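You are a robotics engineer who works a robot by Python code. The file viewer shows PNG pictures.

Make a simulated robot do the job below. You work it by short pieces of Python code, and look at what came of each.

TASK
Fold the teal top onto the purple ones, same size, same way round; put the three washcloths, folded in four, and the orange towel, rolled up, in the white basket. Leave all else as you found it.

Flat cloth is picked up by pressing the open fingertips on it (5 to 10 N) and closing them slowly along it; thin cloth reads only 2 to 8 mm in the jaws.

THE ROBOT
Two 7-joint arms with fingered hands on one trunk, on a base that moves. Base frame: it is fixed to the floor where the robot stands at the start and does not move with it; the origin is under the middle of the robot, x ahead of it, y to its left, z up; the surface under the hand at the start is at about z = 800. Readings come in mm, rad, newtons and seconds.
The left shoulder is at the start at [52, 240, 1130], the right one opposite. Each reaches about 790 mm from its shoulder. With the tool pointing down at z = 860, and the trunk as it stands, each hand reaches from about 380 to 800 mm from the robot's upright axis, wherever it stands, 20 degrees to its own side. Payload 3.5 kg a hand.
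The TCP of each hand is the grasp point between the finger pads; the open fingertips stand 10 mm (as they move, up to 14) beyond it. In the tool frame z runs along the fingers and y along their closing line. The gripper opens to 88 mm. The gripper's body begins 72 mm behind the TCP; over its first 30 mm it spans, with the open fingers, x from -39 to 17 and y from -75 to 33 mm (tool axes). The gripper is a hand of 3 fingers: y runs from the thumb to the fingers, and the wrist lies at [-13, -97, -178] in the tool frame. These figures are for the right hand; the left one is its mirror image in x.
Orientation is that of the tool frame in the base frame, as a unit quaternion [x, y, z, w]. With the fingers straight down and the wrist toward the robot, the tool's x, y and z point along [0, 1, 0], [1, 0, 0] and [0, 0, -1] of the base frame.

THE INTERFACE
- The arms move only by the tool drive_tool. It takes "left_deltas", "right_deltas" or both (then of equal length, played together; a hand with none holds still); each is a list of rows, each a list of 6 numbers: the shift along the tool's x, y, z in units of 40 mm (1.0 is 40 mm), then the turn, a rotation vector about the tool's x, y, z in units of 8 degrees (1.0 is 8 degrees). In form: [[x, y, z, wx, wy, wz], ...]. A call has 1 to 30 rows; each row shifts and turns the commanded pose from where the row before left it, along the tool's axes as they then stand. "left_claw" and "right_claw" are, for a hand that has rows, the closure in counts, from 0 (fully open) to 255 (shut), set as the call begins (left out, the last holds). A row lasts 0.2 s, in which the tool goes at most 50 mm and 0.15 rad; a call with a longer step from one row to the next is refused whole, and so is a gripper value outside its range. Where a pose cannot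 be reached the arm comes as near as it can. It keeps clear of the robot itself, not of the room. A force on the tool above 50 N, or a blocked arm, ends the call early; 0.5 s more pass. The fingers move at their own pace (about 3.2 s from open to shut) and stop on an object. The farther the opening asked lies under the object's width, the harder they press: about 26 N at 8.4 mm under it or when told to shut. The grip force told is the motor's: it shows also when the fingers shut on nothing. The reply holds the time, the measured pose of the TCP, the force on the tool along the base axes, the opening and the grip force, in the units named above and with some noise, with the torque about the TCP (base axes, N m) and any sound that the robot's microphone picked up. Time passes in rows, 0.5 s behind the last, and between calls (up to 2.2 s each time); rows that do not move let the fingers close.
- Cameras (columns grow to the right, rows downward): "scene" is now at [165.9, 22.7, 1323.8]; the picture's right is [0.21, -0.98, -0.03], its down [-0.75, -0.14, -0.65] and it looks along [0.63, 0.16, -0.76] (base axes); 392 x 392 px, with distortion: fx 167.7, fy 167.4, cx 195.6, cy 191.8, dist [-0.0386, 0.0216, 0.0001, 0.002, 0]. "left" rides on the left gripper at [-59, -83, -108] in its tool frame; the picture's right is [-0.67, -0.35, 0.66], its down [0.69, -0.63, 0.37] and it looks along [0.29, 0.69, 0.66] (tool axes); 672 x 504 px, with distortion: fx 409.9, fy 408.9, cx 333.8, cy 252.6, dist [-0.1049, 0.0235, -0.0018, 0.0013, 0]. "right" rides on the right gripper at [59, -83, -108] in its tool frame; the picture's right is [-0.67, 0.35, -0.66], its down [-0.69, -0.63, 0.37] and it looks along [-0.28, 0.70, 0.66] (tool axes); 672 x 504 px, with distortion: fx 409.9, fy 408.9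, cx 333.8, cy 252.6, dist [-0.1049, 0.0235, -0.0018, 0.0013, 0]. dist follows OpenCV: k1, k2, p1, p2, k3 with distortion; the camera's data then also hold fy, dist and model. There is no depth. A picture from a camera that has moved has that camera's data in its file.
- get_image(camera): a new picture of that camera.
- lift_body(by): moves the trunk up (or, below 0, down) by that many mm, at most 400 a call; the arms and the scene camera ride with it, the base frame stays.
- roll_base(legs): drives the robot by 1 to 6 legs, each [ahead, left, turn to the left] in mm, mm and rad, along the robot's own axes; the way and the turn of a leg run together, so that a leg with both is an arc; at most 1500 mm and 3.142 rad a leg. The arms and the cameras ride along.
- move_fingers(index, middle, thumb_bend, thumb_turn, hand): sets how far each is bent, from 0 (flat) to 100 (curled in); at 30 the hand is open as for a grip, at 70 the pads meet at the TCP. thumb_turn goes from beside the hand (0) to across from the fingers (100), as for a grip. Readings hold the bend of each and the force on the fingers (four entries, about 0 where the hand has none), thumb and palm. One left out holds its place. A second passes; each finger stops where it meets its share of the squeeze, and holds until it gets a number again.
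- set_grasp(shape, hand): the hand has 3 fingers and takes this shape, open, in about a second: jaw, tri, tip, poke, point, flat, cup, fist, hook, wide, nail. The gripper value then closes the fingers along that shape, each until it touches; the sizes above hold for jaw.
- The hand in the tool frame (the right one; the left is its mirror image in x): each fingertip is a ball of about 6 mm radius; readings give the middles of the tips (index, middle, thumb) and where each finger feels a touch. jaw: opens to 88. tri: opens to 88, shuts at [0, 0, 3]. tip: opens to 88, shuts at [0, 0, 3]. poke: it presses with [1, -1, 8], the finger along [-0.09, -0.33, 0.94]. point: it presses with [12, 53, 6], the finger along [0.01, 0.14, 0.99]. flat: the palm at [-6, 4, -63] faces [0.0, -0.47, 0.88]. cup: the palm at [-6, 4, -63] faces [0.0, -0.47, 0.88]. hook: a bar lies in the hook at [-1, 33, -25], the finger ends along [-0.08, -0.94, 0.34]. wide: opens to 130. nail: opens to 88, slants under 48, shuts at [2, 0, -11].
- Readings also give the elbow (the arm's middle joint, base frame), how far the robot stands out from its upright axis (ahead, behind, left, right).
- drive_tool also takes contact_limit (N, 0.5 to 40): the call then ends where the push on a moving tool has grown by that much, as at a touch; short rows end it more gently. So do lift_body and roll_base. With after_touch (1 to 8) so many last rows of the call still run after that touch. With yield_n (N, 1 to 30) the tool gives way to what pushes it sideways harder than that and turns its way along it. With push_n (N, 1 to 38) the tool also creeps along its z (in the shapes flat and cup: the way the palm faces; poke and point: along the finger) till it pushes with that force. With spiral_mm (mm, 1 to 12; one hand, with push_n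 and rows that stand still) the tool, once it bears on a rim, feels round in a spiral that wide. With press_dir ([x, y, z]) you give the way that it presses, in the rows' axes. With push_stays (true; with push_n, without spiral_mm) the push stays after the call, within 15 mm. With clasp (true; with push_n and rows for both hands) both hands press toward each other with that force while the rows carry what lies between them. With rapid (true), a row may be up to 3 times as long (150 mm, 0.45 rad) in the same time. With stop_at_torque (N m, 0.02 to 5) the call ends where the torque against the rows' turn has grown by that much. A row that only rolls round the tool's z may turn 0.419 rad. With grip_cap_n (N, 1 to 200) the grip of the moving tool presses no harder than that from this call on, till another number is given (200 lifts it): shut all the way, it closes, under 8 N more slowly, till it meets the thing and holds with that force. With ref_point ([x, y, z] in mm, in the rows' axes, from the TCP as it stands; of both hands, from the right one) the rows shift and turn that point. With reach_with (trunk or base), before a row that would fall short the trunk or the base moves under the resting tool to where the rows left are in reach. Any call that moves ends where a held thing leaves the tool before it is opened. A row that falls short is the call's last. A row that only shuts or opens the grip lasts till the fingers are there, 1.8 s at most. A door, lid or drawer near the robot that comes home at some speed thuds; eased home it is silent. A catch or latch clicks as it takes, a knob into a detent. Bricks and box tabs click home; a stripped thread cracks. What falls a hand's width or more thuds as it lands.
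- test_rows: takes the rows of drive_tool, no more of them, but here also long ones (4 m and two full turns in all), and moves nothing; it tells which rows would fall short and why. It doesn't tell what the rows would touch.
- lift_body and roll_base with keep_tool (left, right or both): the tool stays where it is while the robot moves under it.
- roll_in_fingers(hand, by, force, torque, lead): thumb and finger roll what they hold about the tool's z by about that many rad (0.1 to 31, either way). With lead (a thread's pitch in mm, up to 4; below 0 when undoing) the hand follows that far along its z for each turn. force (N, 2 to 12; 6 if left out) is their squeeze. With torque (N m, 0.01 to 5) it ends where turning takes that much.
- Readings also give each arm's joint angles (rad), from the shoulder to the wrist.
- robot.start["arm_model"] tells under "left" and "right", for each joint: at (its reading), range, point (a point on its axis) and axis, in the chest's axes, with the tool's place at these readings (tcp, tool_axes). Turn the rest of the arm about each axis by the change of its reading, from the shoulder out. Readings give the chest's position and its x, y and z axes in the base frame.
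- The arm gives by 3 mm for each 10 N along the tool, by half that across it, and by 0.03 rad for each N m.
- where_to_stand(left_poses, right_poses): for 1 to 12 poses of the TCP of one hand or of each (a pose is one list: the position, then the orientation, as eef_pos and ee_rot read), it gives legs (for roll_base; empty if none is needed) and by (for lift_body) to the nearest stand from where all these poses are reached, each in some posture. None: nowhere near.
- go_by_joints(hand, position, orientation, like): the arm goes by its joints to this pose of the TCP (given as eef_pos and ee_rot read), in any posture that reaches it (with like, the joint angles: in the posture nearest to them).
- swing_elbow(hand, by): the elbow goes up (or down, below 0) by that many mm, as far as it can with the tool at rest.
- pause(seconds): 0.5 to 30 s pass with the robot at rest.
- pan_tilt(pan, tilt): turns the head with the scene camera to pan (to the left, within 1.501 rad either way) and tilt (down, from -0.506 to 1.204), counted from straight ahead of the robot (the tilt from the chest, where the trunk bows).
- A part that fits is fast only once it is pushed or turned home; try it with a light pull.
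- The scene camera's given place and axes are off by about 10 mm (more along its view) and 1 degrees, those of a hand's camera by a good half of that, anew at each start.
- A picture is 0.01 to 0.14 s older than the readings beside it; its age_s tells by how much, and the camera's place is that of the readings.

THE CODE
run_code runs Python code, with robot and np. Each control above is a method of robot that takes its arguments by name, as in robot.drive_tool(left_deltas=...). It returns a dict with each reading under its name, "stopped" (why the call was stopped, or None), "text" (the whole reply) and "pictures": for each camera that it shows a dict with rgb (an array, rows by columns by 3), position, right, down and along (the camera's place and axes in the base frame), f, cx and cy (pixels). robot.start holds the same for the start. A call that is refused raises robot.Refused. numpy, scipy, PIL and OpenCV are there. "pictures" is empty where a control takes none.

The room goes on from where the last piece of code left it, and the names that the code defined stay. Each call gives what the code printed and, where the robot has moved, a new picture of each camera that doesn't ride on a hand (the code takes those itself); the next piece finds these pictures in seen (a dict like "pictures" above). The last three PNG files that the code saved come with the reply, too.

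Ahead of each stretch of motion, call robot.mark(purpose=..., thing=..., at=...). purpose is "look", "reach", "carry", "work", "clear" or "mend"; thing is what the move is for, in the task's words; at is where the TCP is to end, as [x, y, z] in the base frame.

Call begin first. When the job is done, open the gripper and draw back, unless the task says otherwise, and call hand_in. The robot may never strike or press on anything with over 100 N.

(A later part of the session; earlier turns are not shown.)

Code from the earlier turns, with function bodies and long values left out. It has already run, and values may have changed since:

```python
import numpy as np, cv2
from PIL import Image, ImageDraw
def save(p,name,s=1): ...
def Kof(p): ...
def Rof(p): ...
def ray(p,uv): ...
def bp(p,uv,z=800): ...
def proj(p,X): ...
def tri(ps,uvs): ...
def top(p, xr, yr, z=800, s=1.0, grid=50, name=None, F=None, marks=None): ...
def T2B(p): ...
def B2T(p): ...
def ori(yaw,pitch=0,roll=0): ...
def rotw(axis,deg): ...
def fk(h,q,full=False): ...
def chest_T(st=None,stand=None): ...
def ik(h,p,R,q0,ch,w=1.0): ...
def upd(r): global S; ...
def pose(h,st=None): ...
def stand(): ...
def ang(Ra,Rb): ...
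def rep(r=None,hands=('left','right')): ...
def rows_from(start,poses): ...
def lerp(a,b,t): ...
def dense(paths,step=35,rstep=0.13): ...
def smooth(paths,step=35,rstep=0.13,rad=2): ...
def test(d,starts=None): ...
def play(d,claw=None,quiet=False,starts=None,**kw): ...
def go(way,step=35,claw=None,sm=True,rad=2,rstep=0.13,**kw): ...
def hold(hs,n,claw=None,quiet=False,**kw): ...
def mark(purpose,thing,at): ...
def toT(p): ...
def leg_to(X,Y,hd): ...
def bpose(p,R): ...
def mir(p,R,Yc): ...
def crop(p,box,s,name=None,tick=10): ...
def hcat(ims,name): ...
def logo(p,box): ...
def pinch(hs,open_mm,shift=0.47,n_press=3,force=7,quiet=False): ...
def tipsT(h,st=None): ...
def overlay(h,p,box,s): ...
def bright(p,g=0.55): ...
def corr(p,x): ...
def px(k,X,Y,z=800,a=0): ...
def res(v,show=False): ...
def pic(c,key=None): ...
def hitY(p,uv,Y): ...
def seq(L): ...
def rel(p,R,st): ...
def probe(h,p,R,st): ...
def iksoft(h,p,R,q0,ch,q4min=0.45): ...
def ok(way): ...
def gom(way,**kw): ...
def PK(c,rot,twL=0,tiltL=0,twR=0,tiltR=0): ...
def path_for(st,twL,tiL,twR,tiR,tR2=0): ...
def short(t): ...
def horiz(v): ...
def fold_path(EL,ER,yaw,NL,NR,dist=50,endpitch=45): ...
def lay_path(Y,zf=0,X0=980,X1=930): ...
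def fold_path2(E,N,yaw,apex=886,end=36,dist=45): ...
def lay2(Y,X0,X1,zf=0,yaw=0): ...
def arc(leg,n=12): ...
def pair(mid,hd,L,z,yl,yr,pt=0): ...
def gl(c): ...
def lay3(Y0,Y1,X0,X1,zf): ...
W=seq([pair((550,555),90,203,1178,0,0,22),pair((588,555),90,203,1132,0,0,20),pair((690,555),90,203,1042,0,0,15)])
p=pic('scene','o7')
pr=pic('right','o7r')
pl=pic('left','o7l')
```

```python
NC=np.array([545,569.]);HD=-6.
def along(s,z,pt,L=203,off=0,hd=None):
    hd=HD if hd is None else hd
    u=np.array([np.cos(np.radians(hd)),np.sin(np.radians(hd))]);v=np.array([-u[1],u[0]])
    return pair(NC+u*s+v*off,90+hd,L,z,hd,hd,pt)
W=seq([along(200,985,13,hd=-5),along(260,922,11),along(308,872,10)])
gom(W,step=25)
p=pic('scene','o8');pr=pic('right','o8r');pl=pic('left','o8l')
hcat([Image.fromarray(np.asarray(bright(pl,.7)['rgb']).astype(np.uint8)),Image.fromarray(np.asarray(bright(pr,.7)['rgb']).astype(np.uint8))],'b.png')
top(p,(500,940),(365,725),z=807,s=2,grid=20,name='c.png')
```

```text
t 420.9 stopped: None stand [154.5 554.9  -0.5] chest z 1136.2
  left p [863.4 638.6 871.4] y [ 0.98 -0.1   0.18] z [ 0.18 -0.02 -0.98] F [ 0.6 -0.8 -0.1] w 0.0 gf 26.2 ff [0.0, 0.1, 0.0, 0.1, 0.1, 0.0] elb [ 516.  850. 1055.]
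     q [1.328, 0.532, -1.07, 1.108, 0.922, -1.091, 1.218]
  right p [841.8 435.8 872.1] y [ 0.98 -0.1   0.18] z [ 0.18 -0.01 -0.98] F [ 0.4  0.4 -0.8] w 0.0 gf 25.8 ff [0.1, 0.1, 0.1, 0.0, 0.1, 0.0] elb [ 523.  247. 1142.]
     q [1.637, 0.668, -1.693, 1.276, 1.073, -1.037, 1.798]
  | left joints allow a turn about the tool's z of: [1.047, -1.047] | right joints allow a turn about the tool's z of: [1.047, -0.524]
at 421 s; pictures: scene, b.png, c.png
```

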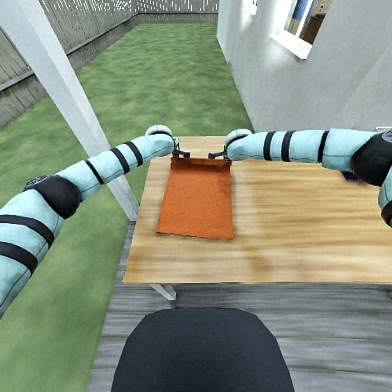

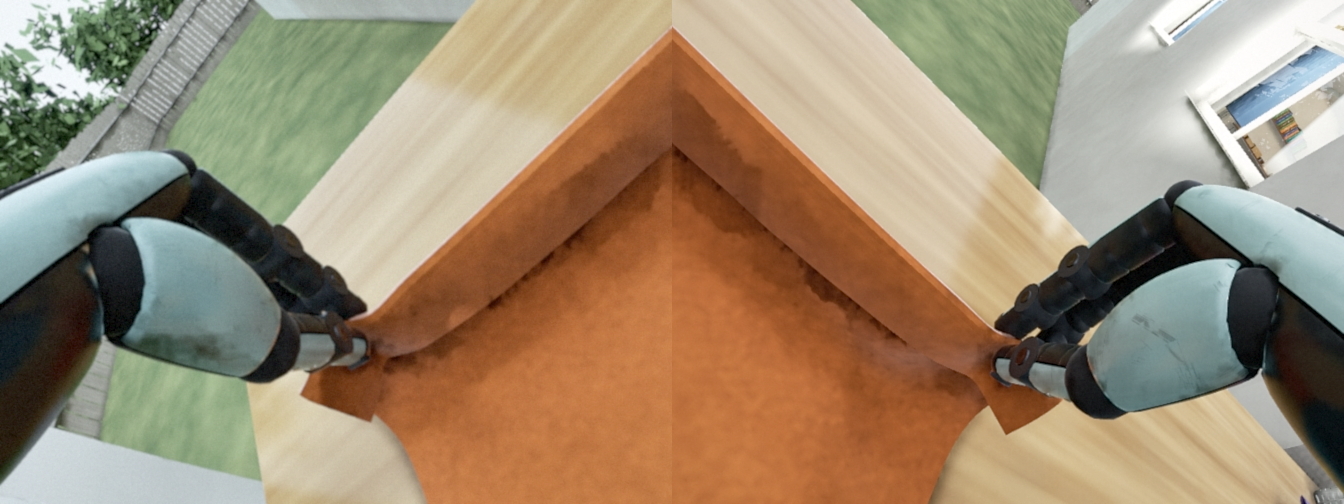

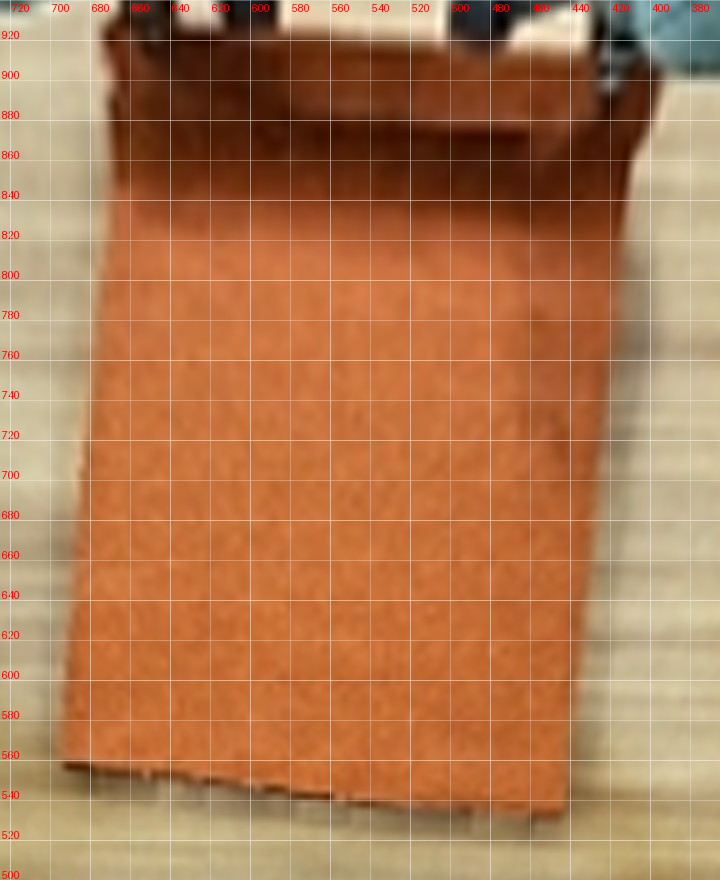

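```python
HD=-5.6
mark('work','orange towel',(800,545,826))
gom(seq([along(292,862,14),along(280,848,19),along(272,838,25)]),step=12)
p=pic('scene','o9');pr=pic('right','o9r');pl=pic('left','o9l')
hcat([Image.fromarray(np.asarray(bright(pl,.7)['rgb']).astype(np.uint8)),Image.fromarray(np.asarray(bright(pr,.7)['rgb']).astype(np.uint8))],'b.png')
hcat([top(q,(740,900),(390,690),z=807,s=2.2,grid=20) for q in (pl,p)],'c.png')
```

```text
t 422.8 stopped: None stand [154.5 554.9  -0.5] chest z 1136.4
  left p [824.5 643.7 838.3] y [ 0.9  -0.09  0.42] z [ 0.42 -0.04 -0.91] F [ 0.3 -1.1 -0.2] w 0.0 gf 25.9 ff [0.0, 0.0, 0.1, 0.1, 0.0, 0.0] elb [ 481.  893. 1003.]
     q [1.1, 0.613, -1.084, 1.433, 0.375, -1.084, 1.604]
  right p [805.3 441.2 838. ] y [ 0.91 -0.09  0.41] z [ 0.41 -0.04 -0.91] F [ 1.2 -1.4  0.2] w 0.0 gf 26.7 ff [0.0, 0.1, 0.1, 0.0, 0.1, 0.0] elb [ 516.  230. 1108.]
     q [1.517, 0.686, -1.738, 1.52, 0.613, -1.281, 2.299]
  | left joints allow a turn about the tool's z of: [1.92, -1.745] | right joints allow a turn about the tool's z of: [1.571, -2.443]
at 423 s; pictures: scene, b.png, c.png
```

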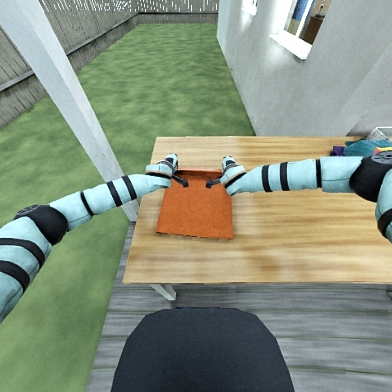

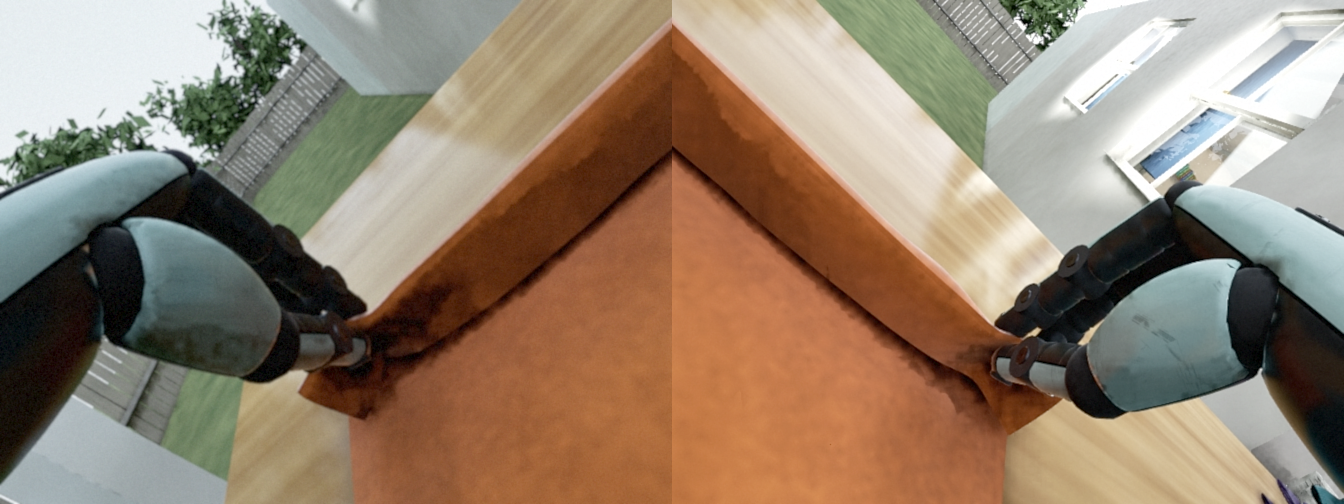

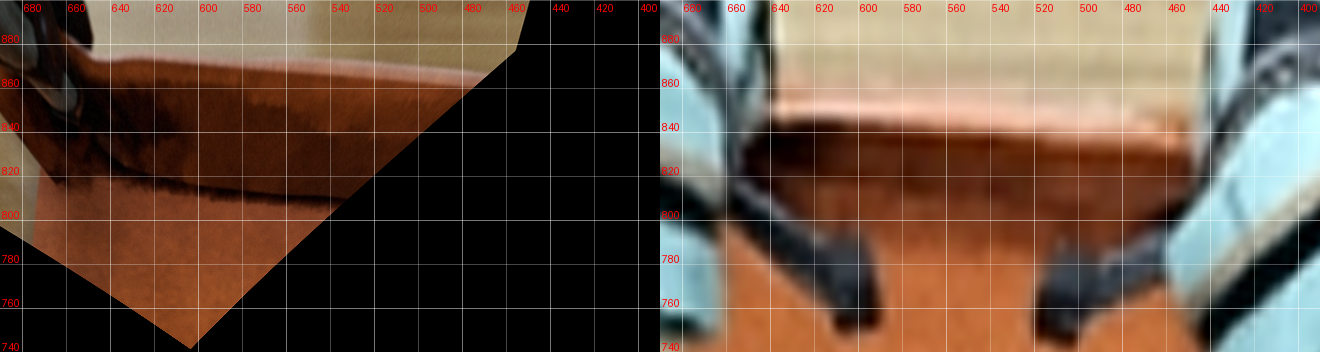

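```python
gom(seq([along(258,835,31),along(245,830,37),along(236,824,42)]),step=10)
p=pic('scene','o10');pr=pic('right','o10r');pl=pic('left','o10l')
hcat([Image.fromarray(np.asarray(bright(pl,.7)['rgb']).astype(np.uint8)),Image.fromarray(np.asarray(bright(pr,.7)['rgb']).astype(np.uint8))],'b.png')
hcat([top(q,(720,900),(390,690),z=807,s=2.2,grid=20) for q in (pl,p)],'c.png')
```

```text
t 424.7 stopped: None stand [154.5 555.   -0.5] chest z 1135.9
  left p [790.1 646.5 824.8] y [ 0.74 -0.08  0.67] z [ 0.66 -0.06 -0.75] F [-0.2 -0.7  1. ] w 0.0 gf 26.3 ff [0.0, 0.0, 0.0, 0.0, 0.0, 0.0] elb [438. 909. 953.]
     q [0.883, 0.611, -1.073, 1.566, -0.209, -1.1, 1.899]
  right p [770.  445.3 824.4] y [ 0.74 -0.07  0.67] z [ 0.67 -0.06 -0.74] F [-0.  -2.5  0.2] w 0.0 gf 25.4 ff [0.0, 0.0, 0.0, 0.0, 0.1, 0.0] elb [ 502.  224. 1054.]
     q [1.344, 0.649, -1.747, 1.623, 0.286, -1.665, 2.62]
  | left joints allow a turn about the tool's z of: [5.585, -1.92] | right joints allow a turn about the tool's z of: [1.571, -1.745]
at 425 s; pictures: scene, b.png, c.png
```

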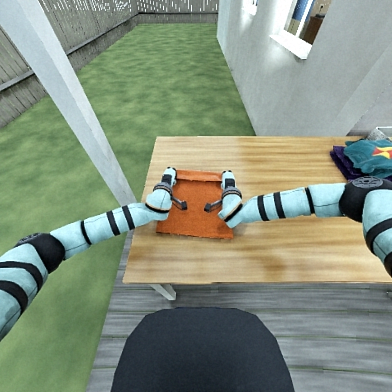

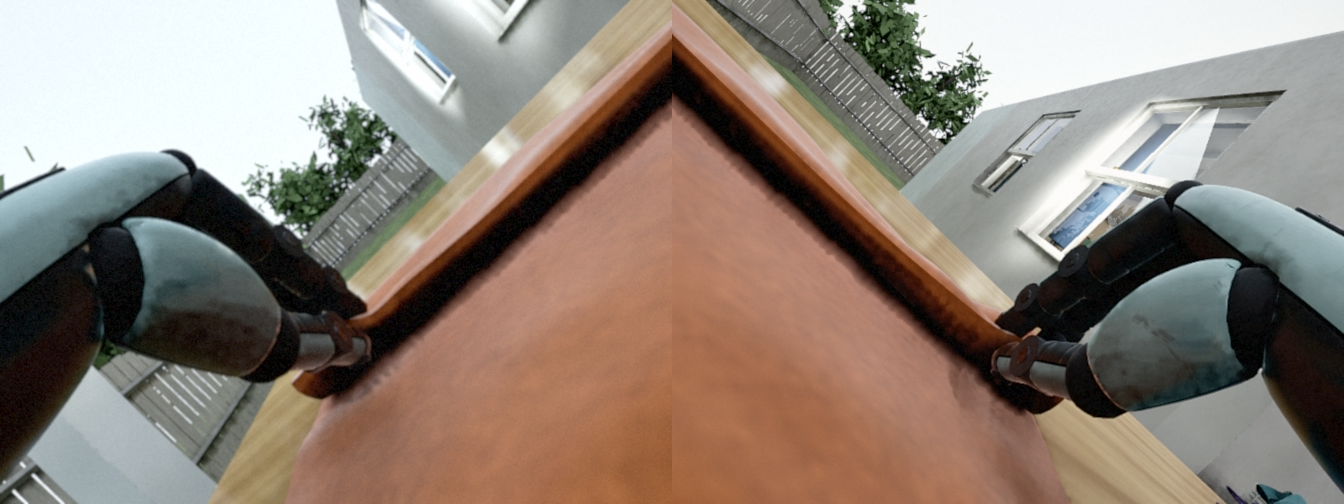

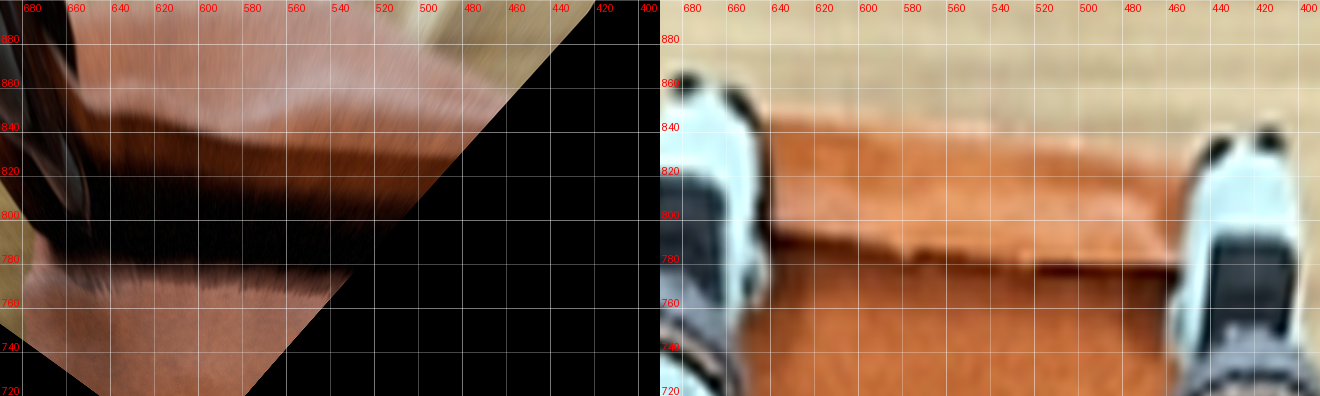

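```python
mark('work','orange towel',(790,545,826))
gom(seq([along(252,826,42)]),step=10)
def rp(h,s,z,pt,w=101.5,hd=None):
    return along(s,z,pt,L=2*w,hd=hd)[h]
def tcp_from(tip,s,z,pt,opening):
    # TCP (s,z) that puts the thumb's or the fingers' tip centre at (s,z)
    a=np.radians(pt);y=np.array([np.cos(a),np.sin(a)]);zz=np.array([np.sin(a),-np.cos(a)])
    k=(opening+12)/2*(1 if tip=='f' else -1)
    return np.array([s,z])-k*y-3*zz
for pt,op,th in [(42,15,(246,817)),(40,32,(241,819)),(32,48,(238,823)),(18,52,(237,829)),(3,52,(238,836)),(-10,52,(240,842))]:
    print(pt,op,tcp_from('t',*th,pt,op))
p=pic('scene','o11');pr=pic('right','o11r');pl=pic('left','o11l')
hcat([Image.fromarray(np.asarray(bright(pl,.7)['rgb']).astype(np.uint8)),Image.fromarray(np.asarray(bright(pr,.7)['rgb']).astype(np.uint8))],'b.png')
hcat([top(q,(720,900),(390,690),z=815,s=3,grid=20) for q in (p,)],'c.png')
```

```text
t 426.0 stopped: None stand [154.5 554.9  -0.5] chest z 1135.9
  left p [805.2 646.1 825.5] y [ 0.74 -0.07  0.67] z [ 0.67 -0.07 -0.74] F [-1.5 -1.2  0.2] w 0.0 gf 26.0 ff [0.0, 0.0, 0.1, 0.0, 0.1, 0.1] elb [444. 902. 955.]
     q [0.908, 0.592, -1.07, 1.497, -0.23, -1.049, 1.908]
  right p [785.6 443.2 826.1] y [ 0.74 -0.07  0.67] z [ 0.67 -0.07 -0.74] F [-0.8 -1.   1. ] w 0.0 gf 26.5 ff [0.0, 0.1, 0.0, 0.1, 0.1, 0.1] elb [ 504.  229. 1058.]
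     q [1.363, 0.637, -1.751, 1.564, 0.278, -1.6, 2.592]
  | left joints allow a turn about the tool's z of: [5.585, -1.92] | right joints allow a turn about the tool's z of: [1.571, -1.571]
42 15 [254.02506332 828.26269766]
40 32 [255.92461492 835.43946074]
32 48 [261.85168509 841.44172222]
18 52 [266.50675754 841.74171337]
3 52 [269.79913724 840.6706392 ]
-10 52 [272.03479263 839.39768157]
at 426 s; pictures: scene, b.png, c.png
```

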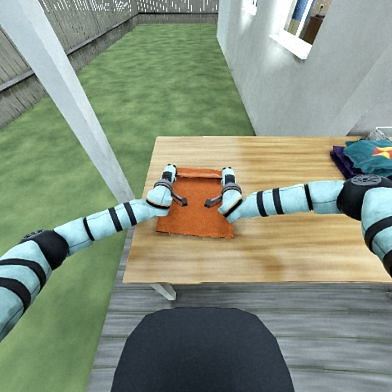

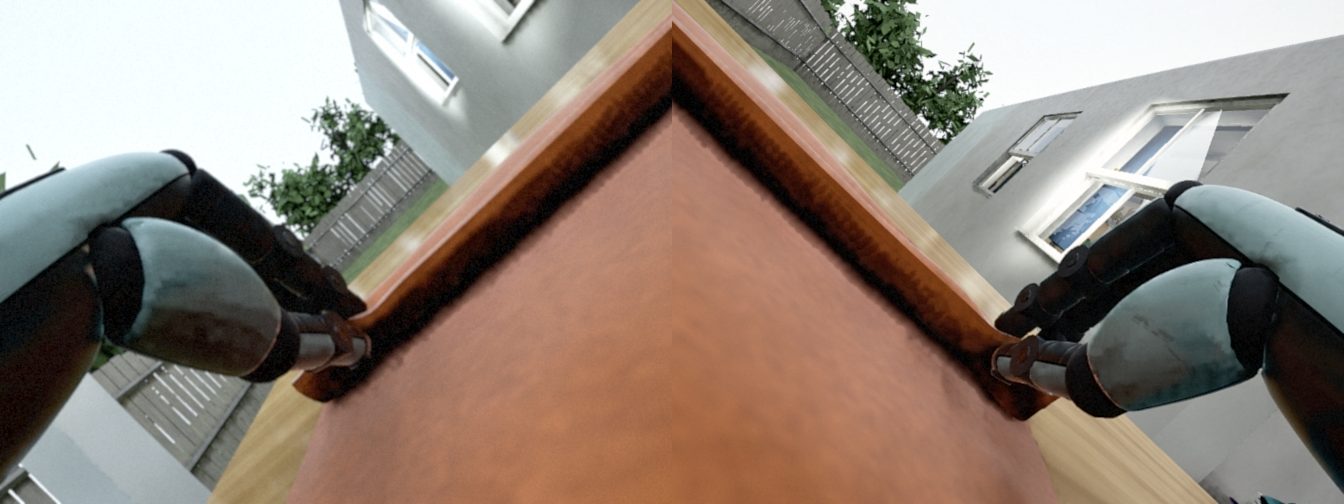

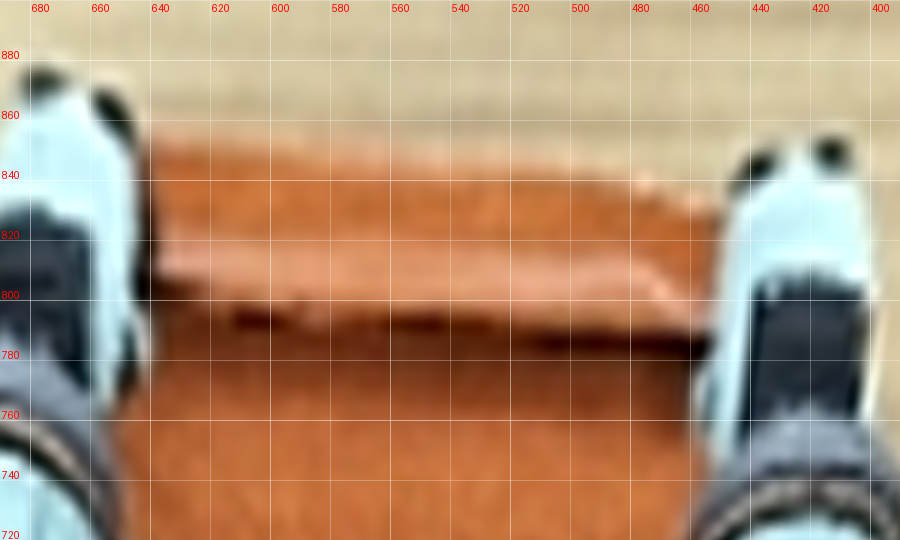

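```python
rows=[]
N_=11
for i in range(1,N_+1):
    op=min(52,5.5*(i-0.5));t=np.clip((i-2)/(N_-2),0,1)
    pt=42-(42+12)*t
    th=(np.interp(i,[0,3,6,11],[247,241,237,238]),np.interp(i,[0,3,6,11],[818,820,826,843]))
    s_,z_=tcp_from('t',*th,pt,op);rows.append(rp('right',s_,z_,pt,w=np.interp(i,[0,5,11],[101.5,101.5,92])))
    print(i,round(s_),round(z_),round(pt))
assert ok({'right':rows})
play({'right':rows},claw=102)
p=pic('scene','o12');pr=pic('right','o12r');pl=pic('left','o12l')
hcat([Image.fromarray(np.asarray(bright(pl,.7)['rgb']).astype(np.uint8)),Image.fromarray(np.asarray(bright(pr,.7)['rgb']).astype(np.uint8))],'b.png')
hcat([top(q,(720,900),(390,690),z=815,s=2.2,grid=20) for q in (p,pr)],'c.png')
```

```text
1 248 826 42
2 249 828 42
3 250 830 36
4 252 832 30
5 254 834 24
6 256 835 18
7 260 837 12
8 264 839 6
9 267 839 0
10 270 839 -6
11 270 839 -12
t 428.6 stopped: None stand [154.5 554.9  -0.5] chest z 1135.8
  right p [805.1 451.4 839.2] y [ 0.97 -0.09 -0.21] z [-0.21  0.02 -0.98] F [-1.5  1.7 -0.5] w 53.2 gf 0.1 ff [0.0, 0.0, 0.0, 0.0, 0.0, 0.0] elb [ 528.  276. 1131.]
     q [1.628, 0.564, -1.658, 1.038, 1.672, -1.122, 1.354]
  | right joints allow a turn about the tool's z of: [0.698, -1.047]
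at 429 s; pictures: scene, b.png, c.png
```

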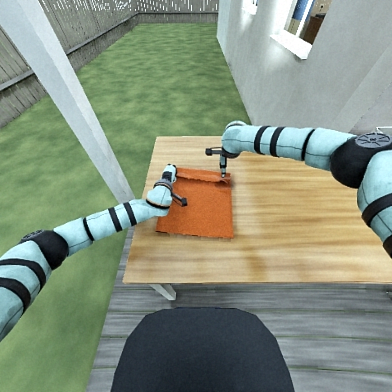

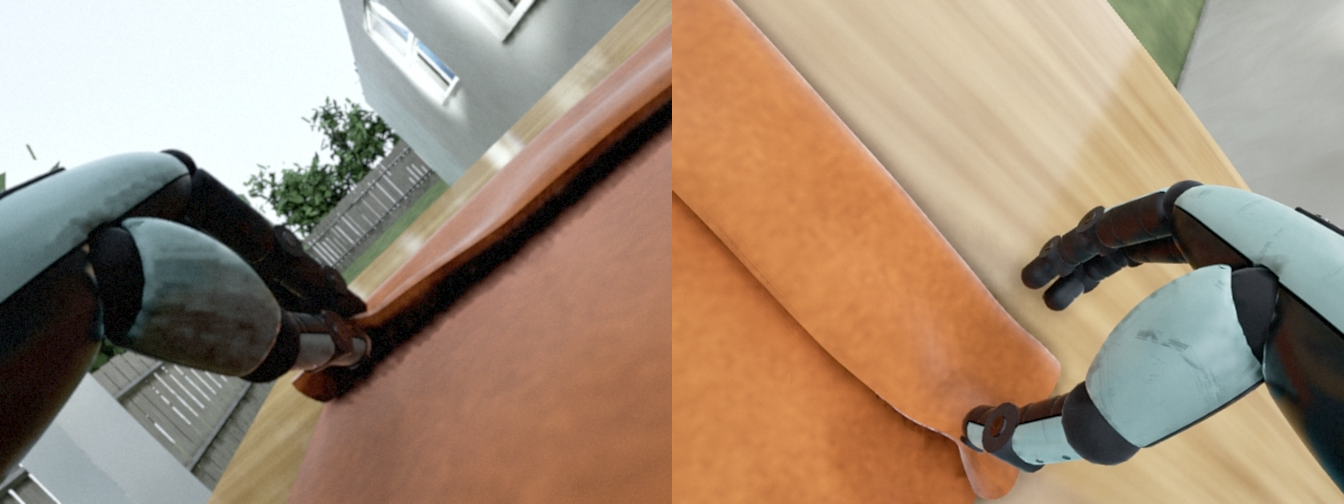

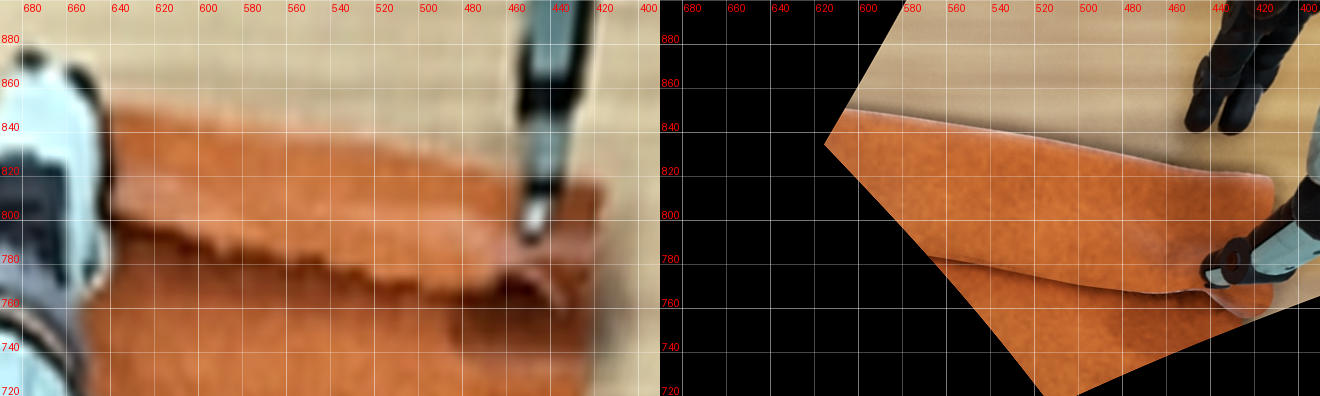

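```python
crop(bright(pr,0.7),(160,280,460,504),4,name='a.png',tick=20)
crop(bright(p,0.7),(165,155,245,200),12,name='b.png')
print(tipsT('right'))
```

```text
[[836.79830284 453.91908812 828.6209046 ]
 [836.17452195 438.91103821 828.48185305]
 [772.61134615 454.34137295 844.23328003]]
at 429 s; pictures: a.png, b.png
```

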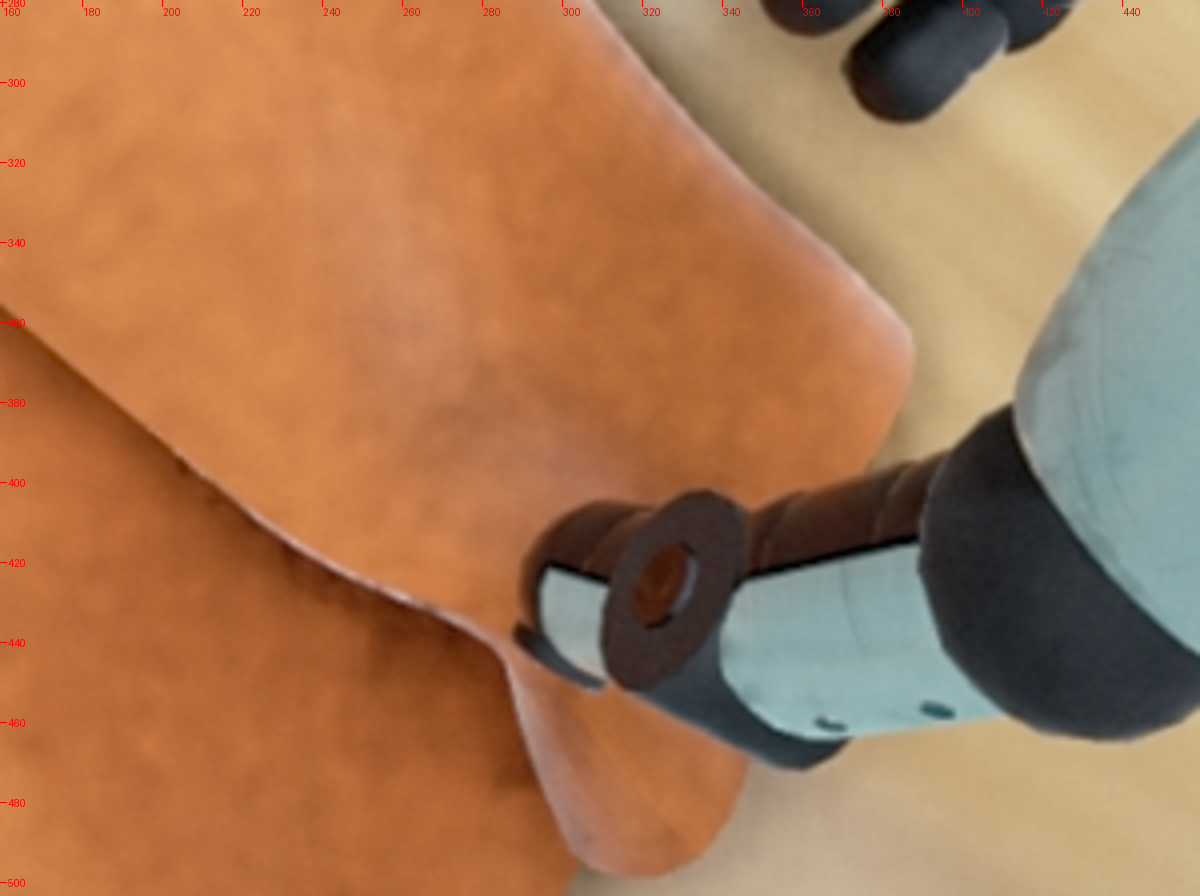

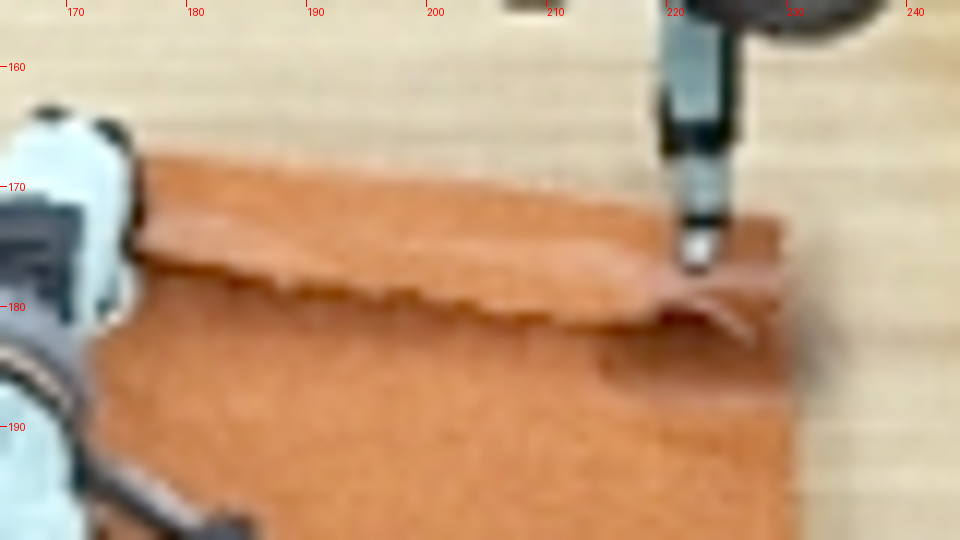

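```python
rowsL=[];rowsR=[];N_=12
for i in range(1,N_+1):
    op=min(67,5.5*(i-0.5));t=np.clip((i-2)/(N_-2),0,1)
    pt=42-(42+14)*t
    th=(np.interp(i,[0,3,6,12],[247,241,235,227]),np.interp(i,[0,3,6,12],[818,820,826,843]))
    s_,z_=tcp_from('t',*th,pt,op);rowsL.append(rp('left',s_,z_,pt,w=np.interp(i,[0,5,12],[101.5,101.5,88])))
    u_=np.clip((i-3)/(N_-3),0,1);u_=u_*u_*(3-2*u_)
    e=tcp_from('f',299,809.5,-14,67)
    rowsR.append(rp('right',np.interp(min(1,u_*2),[0,1],[270,e[0]]),np.interp(u_,[0,0.3,1],[839,838,e[1]]),-12-2*u_,w=92-4*min(1,u_*2)))
d={'left':rowsL,'right':rowsR}
assert ok(d)
play(d,claw=62)
p=pic('scene','o13');pr=pic('right','o13r');pl=pic('left','o13l')
hcat([Image.fromarray(np.asarray(bright(pl,.7)['rgb']).astype(np.uint8)),Image.fromarray(np.asarray(bright(pr,.7)['rgb']).astype(np.uint8))],'b.png')
hcat([top(q,(720,900),(390,690),z=815,s=2.2,grid=20) for q in (pl,pr)],'c.png')
print(tipsT('left'),tipsT('right'))
```

```text
t 431.4 stopped: None stand [154.5 555.   -0.5] chest z 1136.8
  left p [817.6 629.4 836.6] y [ 0.96 -0.09 -0.25] z [-0.25  0.03 -0.97] F [ 1.3  0.3 -0.8] w 64.8 gf 0.1 ff [0.1, 0.0, 0.0, 0.0, 0.0, 0.1] elb [ 523.  801. 1064.]
     q [1.398, 0.384, -1.035, 0.813, 1.393, -1.395, 1.016]
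  right p [797.3 455.6 821.7] y [ 0.97 -0.09 -0.24] z [-0.24  0.02 -0.97] F [-1.5  2.8  0.1] w 65.9 gf 0.1 ff [0.0, 0.0, 0.0, 0.1, 0.0, 0.0] elb [ 528.  281. 1120.]
     q [1.599, 0.534, -1.656, 1.014, 1.677, -1.126, 1.349]
  | left joints allow a turn about the tool's z of: [0.698, -0.524] | right joints allow a turn about the tool's z of: [0.698, -1.047]
[[855.2540883  620.56253587 823.62203538]
 [855.1927747  634.83314107 824.11808753]
 [778.42948292 632.43885422 844.25969684]] [[834.21078461 457.3185476  807.95798896]
 [833.60864128 442.50809345 808.9668851 ]
 [758.27786706 459.14339557 829.32225735]]
at 431 s; pictures: scene, b.png, c.png
```

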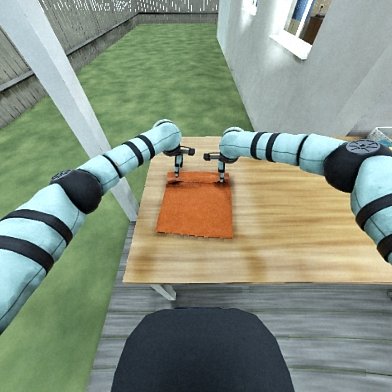

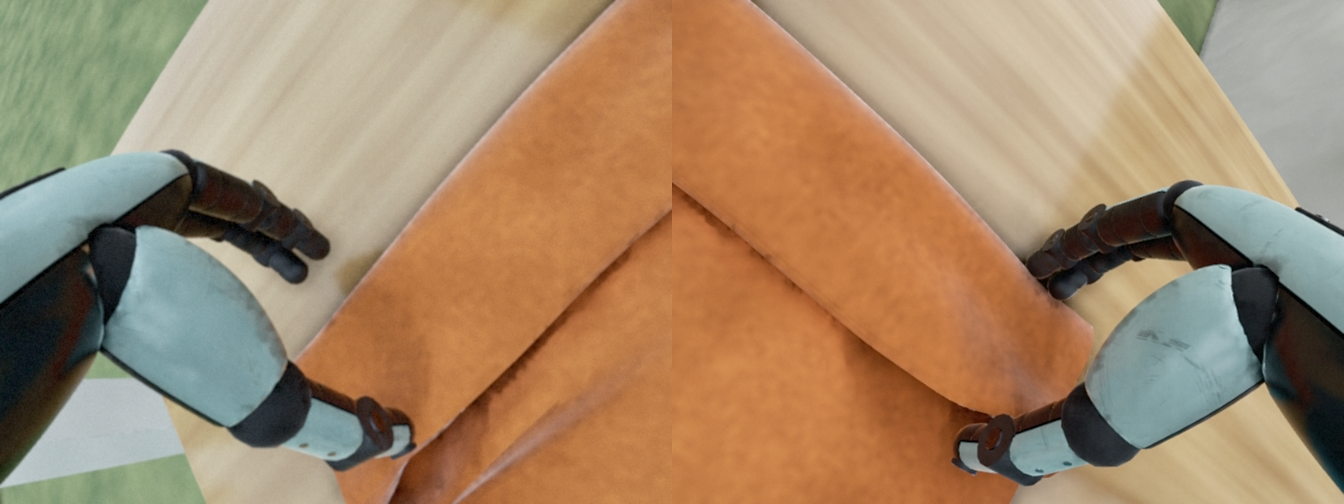

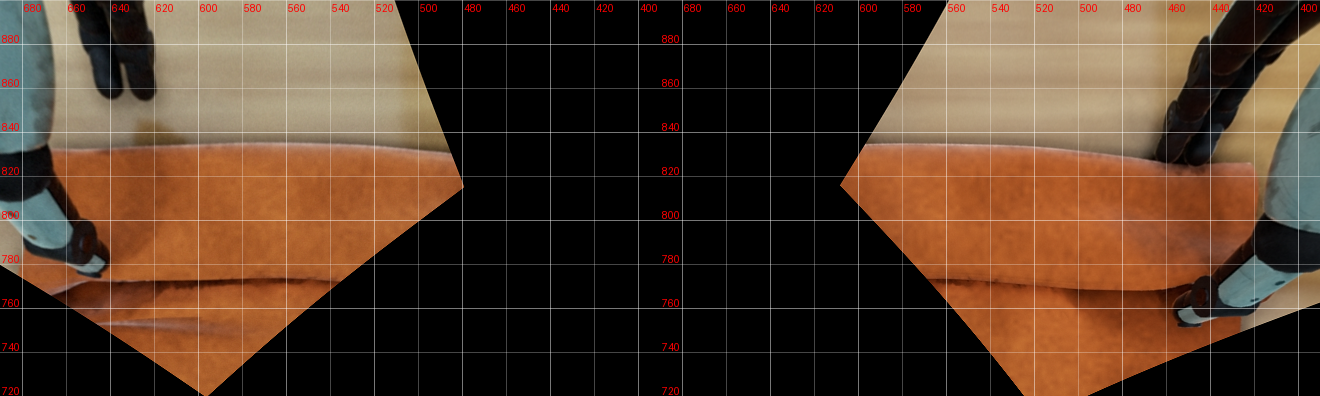

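```python
def fpose(h,sf,zf,pt,op,w=88):
    s_,z_=tcp_from('f',sf,zf,pt,op);return rp(h,s_,z_,pt,w=w)
SF={'left':288,'right':298}
mark('work','orange towel',(812,545,812))
gom({'left':[fpose('left',290,818,-10,66),fpose('left',SF['left'],809,-5.5,66)],'right':[fpose('right',299,809,-9,66),fpose('right',SF['right'],809,-5.5,66)]},step=10)
print(tipsT('left'),tipsT('right'))
d={h:[] for h in SF}
for i in range(1,10):
    op=max(27,66-5.5*(i-0.3));pt=-np.degrees(np.arcsin(7.2/(op+12)))
    for h in SF: d[h].append(fpose(h,SF[h]-0.3*i,809,pt,op))
play(d,claw=178)
p=pic('scene','o14');pr=pic('right','o14r');pl=pic('left','o14l')
hcat([Image.fromarray(np.asarray(bright(pl,.7)['rgb']).astype(np.uint8)),Image.fromarray(np.asarray(bright(pr,.7)['rgb']).astype(np.uint8))],'b.png')
hcat([top(q,(720,900),(390,690),z=815,s=2.2,grid=20) for q in (pl,pr)],'c.png')
print(tipsT('left'),tipsT('right'))
```

```text
t 432.9 stopped: None stand [154.5 554.9  -0.5] chest z 1136.4
  left p [801.1 633.3 815.7] y [ 0.99 -0.1  -0.09] z [-0.09  0.01 -1.  ] F [-0.4 -1.   0.6] w 65.1 gf 0.1 ff [0.0, 0.1, 0.0, 0.1, 0.0, 0.0] elb [ 510.  849. 1039.]
     q [1.278, 0.511, -1.089, 1.145, 1.161, -1.295, 1.229]
  right p [794.1 456.2 816. ] y [ 0.99 -0.1  -0.09] z [-0.09  0.01 -1.  ] F [-0.   2.5  0.3] w 65.9 gf 0.0 ff [0.0, 0.0, 0.0, 0.0, 0.0, 0.0] elb [ 527.  268. 1131.]
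     q [1.628, 0.585, -1.759, 1.203, 1.414, -1.028, 1.621]
  | left joints allow a turn about the tool's z of: [1.047, -1.047] | right joints allow a turn about the tool's z of: [1.047, -1.396]
[[840.24047869 624.27689133 808.8538137 ]
 [840.13089394 638.55397748 809.08360113]
 [761.17133553 636.45443356 817.14586205]] [[832.6193714  457.34002972 807.92720632]
 [831.72051188 442.55737329 809.10835841]
 [754.36204356 460.1481859  817.59544808]]
t 435.2 stopped: None stand [154.5 555.   -0.5] chest z 1136.4
  left p [819.4 629.4 817.8] y [ 0.98 -0.09 -0.18] z [-0.18  0.02 -0.98] F [ 0.  -1.7  4.2] w 10.8 gf 0.8 ff [0.1, 0.1, 0.0, 0.1, 0.1, 0.0] elb [ 519.  810. 1050.]
     q [1.351, 0.4, -1.058, 0.873, 1.285, -1.3, 1.049]
  right p [812.1 454.9 815.6] y [ 0.98 -0.09 -0.17] z [-0.17  0.02 -0.98] F [-1.   3.2  0. ] w 17.0 gf 1.1 ff [0.0, 0.1, 0.0, 0.0, 0.0, 0.0] elb [ 529.  287. 1116.]
     q [1.597, 0.511, -1.689, 0.977, 1.6, -1.051, 1.363]
  | left joints allow a turn about the tool's z of: [0.698, -0.698] | right joints allow a turn about the tool's z of: [0.698, -1.047]
[[826.78637697 624.20861425 814.10413164]
 [827.89223265 637.87021316 812.97816607]
 [803.45701287 630.17005238 817.97091664]] [[825.27290973 457.99072987 809.37796515]
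 [823.73533886 444.67682909 810.14342048]
 [799.36358982 455.63211001 815.81877675]]
at 435 s; pictures: scene, b.png, c.png
```

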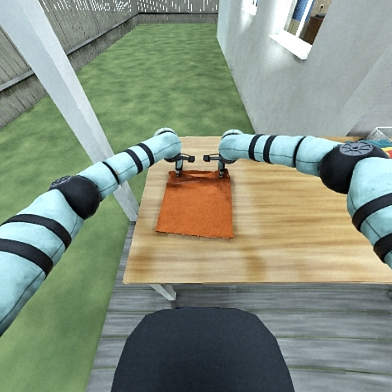

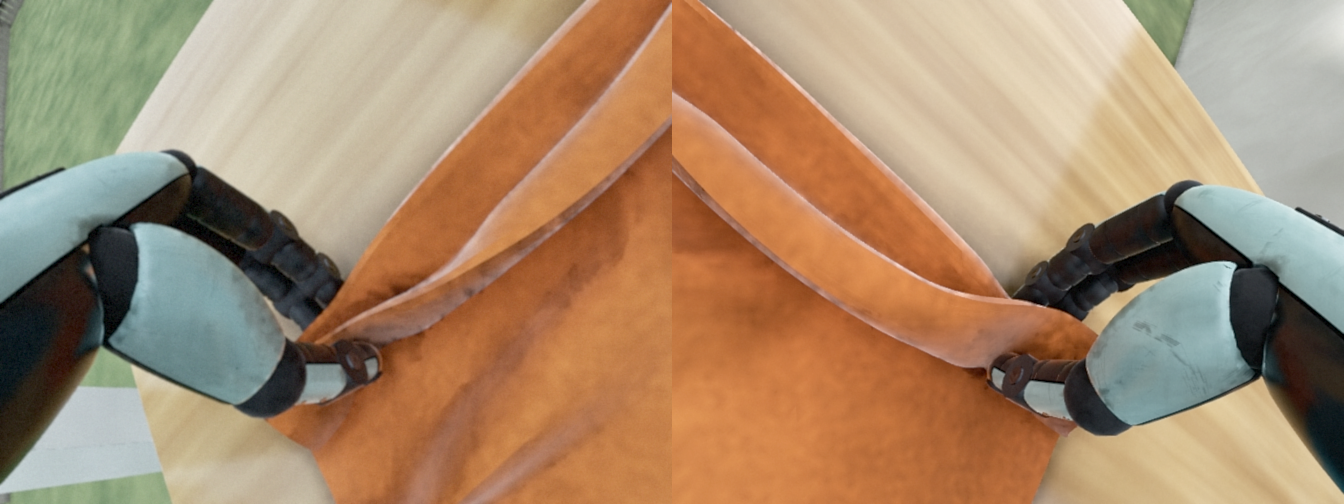

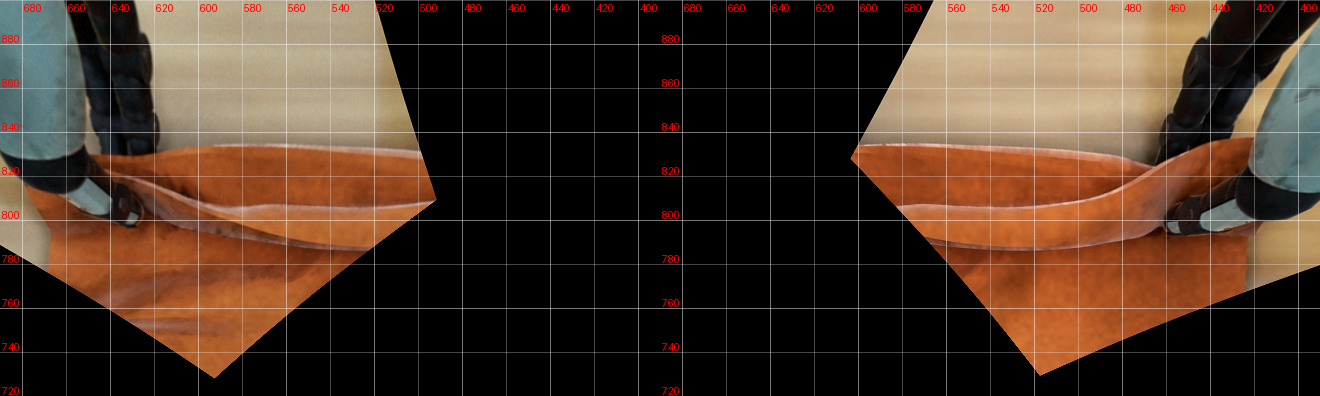

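```python
crop(bright(pl,0.6),(260,0,672,460),2,name='a.png',tick=20)
crop(bright(pr,0.6),(0,0,440,460),2,name='b.png',tick=20)
crop(bright(p,0.7),(160,160,240,200),14,name='c.png')
```

```text
at 435 s; pictures: a.png, b.png, c.png
```

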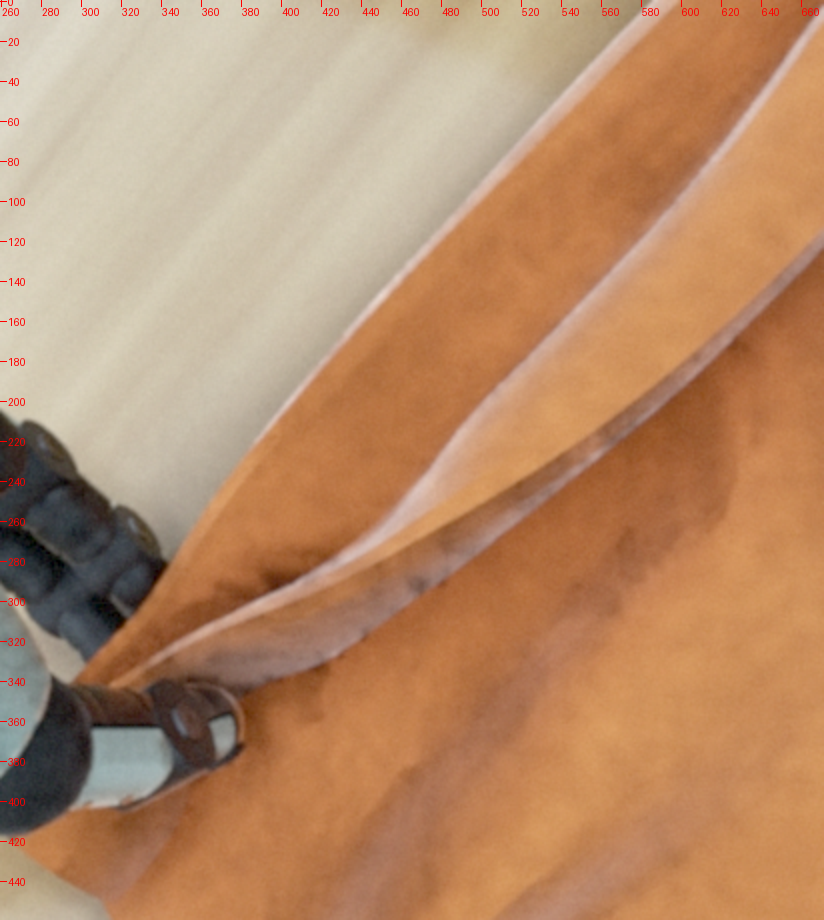

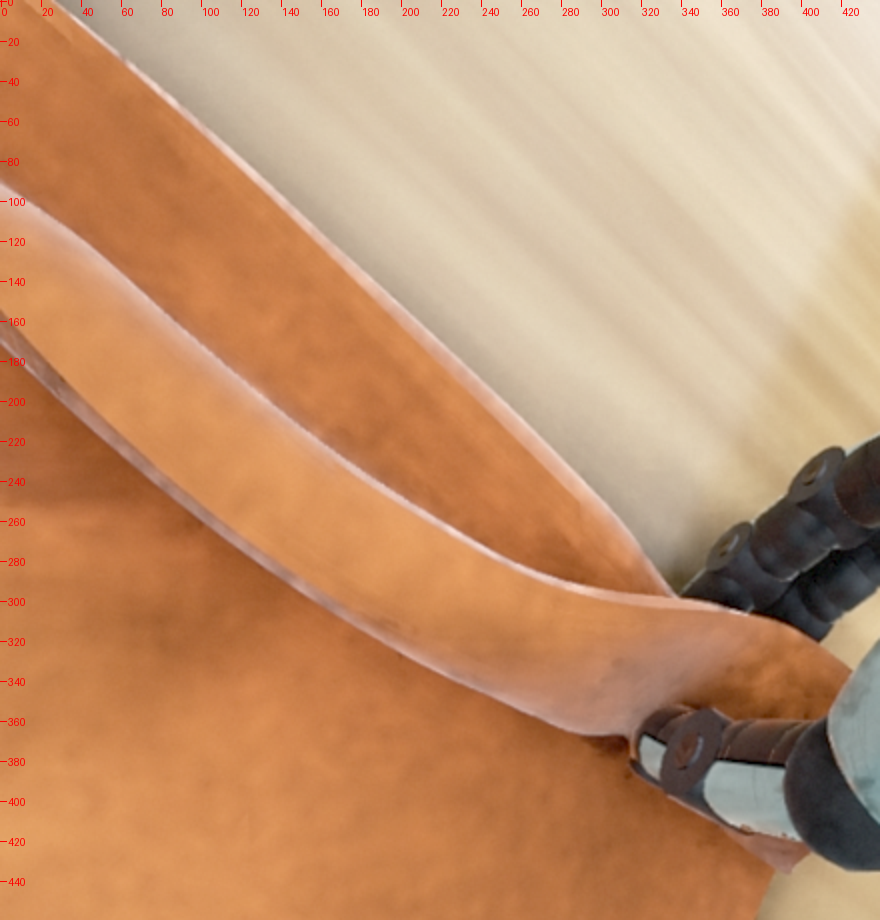

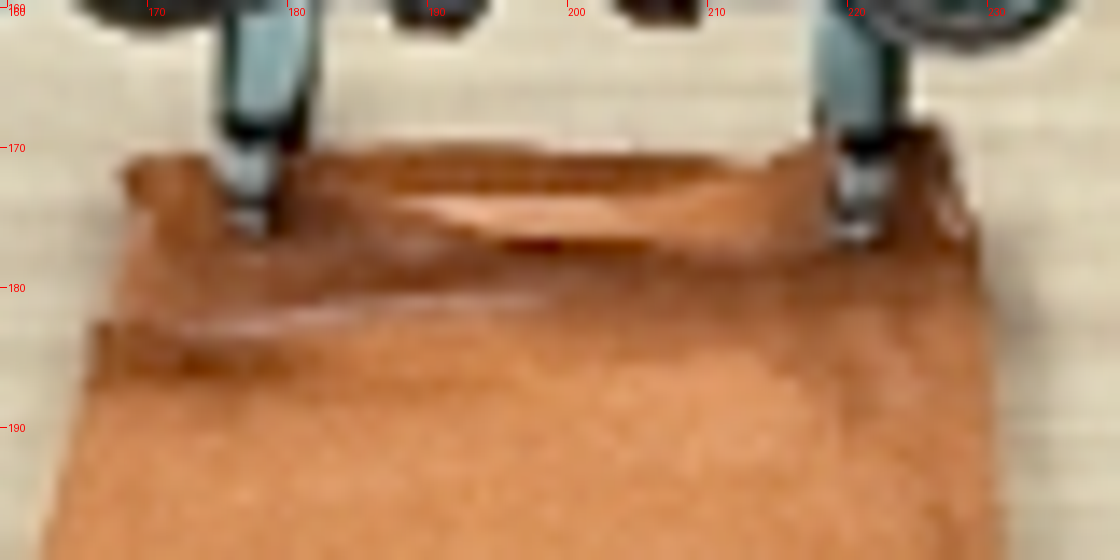

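```python
def sz(h):
    pp,_=pose(h);u=np.array([np.cos(np.radians(HD)),np.sin(np.radians(HD))]);return round(float((pp[:2]-NC)@u),1),round(float((pp[:2]-NC)@np.array([-u[1],u[0]])),1),round(float(pp[2]),1)
print(sz('left'),sz('right'))
W={'left':[rp('left',270,823,-4,w=88),rp('left',275,828,15,w=89),rp('left',278,830,42,w=89.5)],
   'right':[rp('right',277,821,-4,w=88),rp('right',278,827,15,w=89),rp('right',278,830,42,w=89.5)]}
gom(W,step=12)
p=pic('scene','o15');pr=pic('right','o15r');pl=pic('left','o15l')
hcat([Image.fromarray(np.asarray(bright(pl,.7)['rgb']).astype(np.uint8)),Image.fromarray(np.asarray(bright(pr,.7)['rgb']).astype(np.uint8))],'b.png')
top(p,(500,900),(365,725),z=807,s=2,grid=20,name='c.png')
print(tipsT('left'),tipsT('right'))
```

```text
(267.2, 86.9, 817.8) (277.0, -87.5, 815.6)
t 437.7 stopped: None stand [154.5 555.   -0.5] chest z 1136.5
  left p [829.3 632.2 828.3] y [ 0.74 -0.07  0.67] z [ 0.66 -0.07 -0.74] F [-0.3 -0.4 -0.7] w 9.7 gf 0.8 ff [0.0, 0.1, 0.1, 0.1, 0.1, 0.0] elb [461. 881. 965.]
     q [0.981, 0.534, -1.093, 1.37, -0.218, -1.002, 1.915]
  right p [811.5 452.7 830.1] y [ 0.74 -0.08  0.66] z [ 0.66 -0.07 -0.75] F [ 1.2 -2.  -0.7] w 14.3 gf 0.4 ff [0.0, 0.0, 0.1, 0.0, 0.0, 0.0] elb [ 514.  251. 1071.]
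     q [1.431, 0.579, -1.805, 1.447, 0.316, -1.506, 2.604]
  | left joints allow a turn about the tool's z of: [5.585, -1.92] | right joints allow a turn about the tool's z of: [1.571, -1.571]
[[836.58051416 626.95632466 832.30158901]
 [837.90870429 641.88347175 830.1507309 ]
 [820.21147314 632.81143466 814.99170215]] [[823.98104486 456.33032221 836.47834581]
 [821.4720588  442.31316225 836.29337098]
 [803.44371164 453.04230646 820.24113864]]
at 438 s; pictures: scene, b.png, c.png
```

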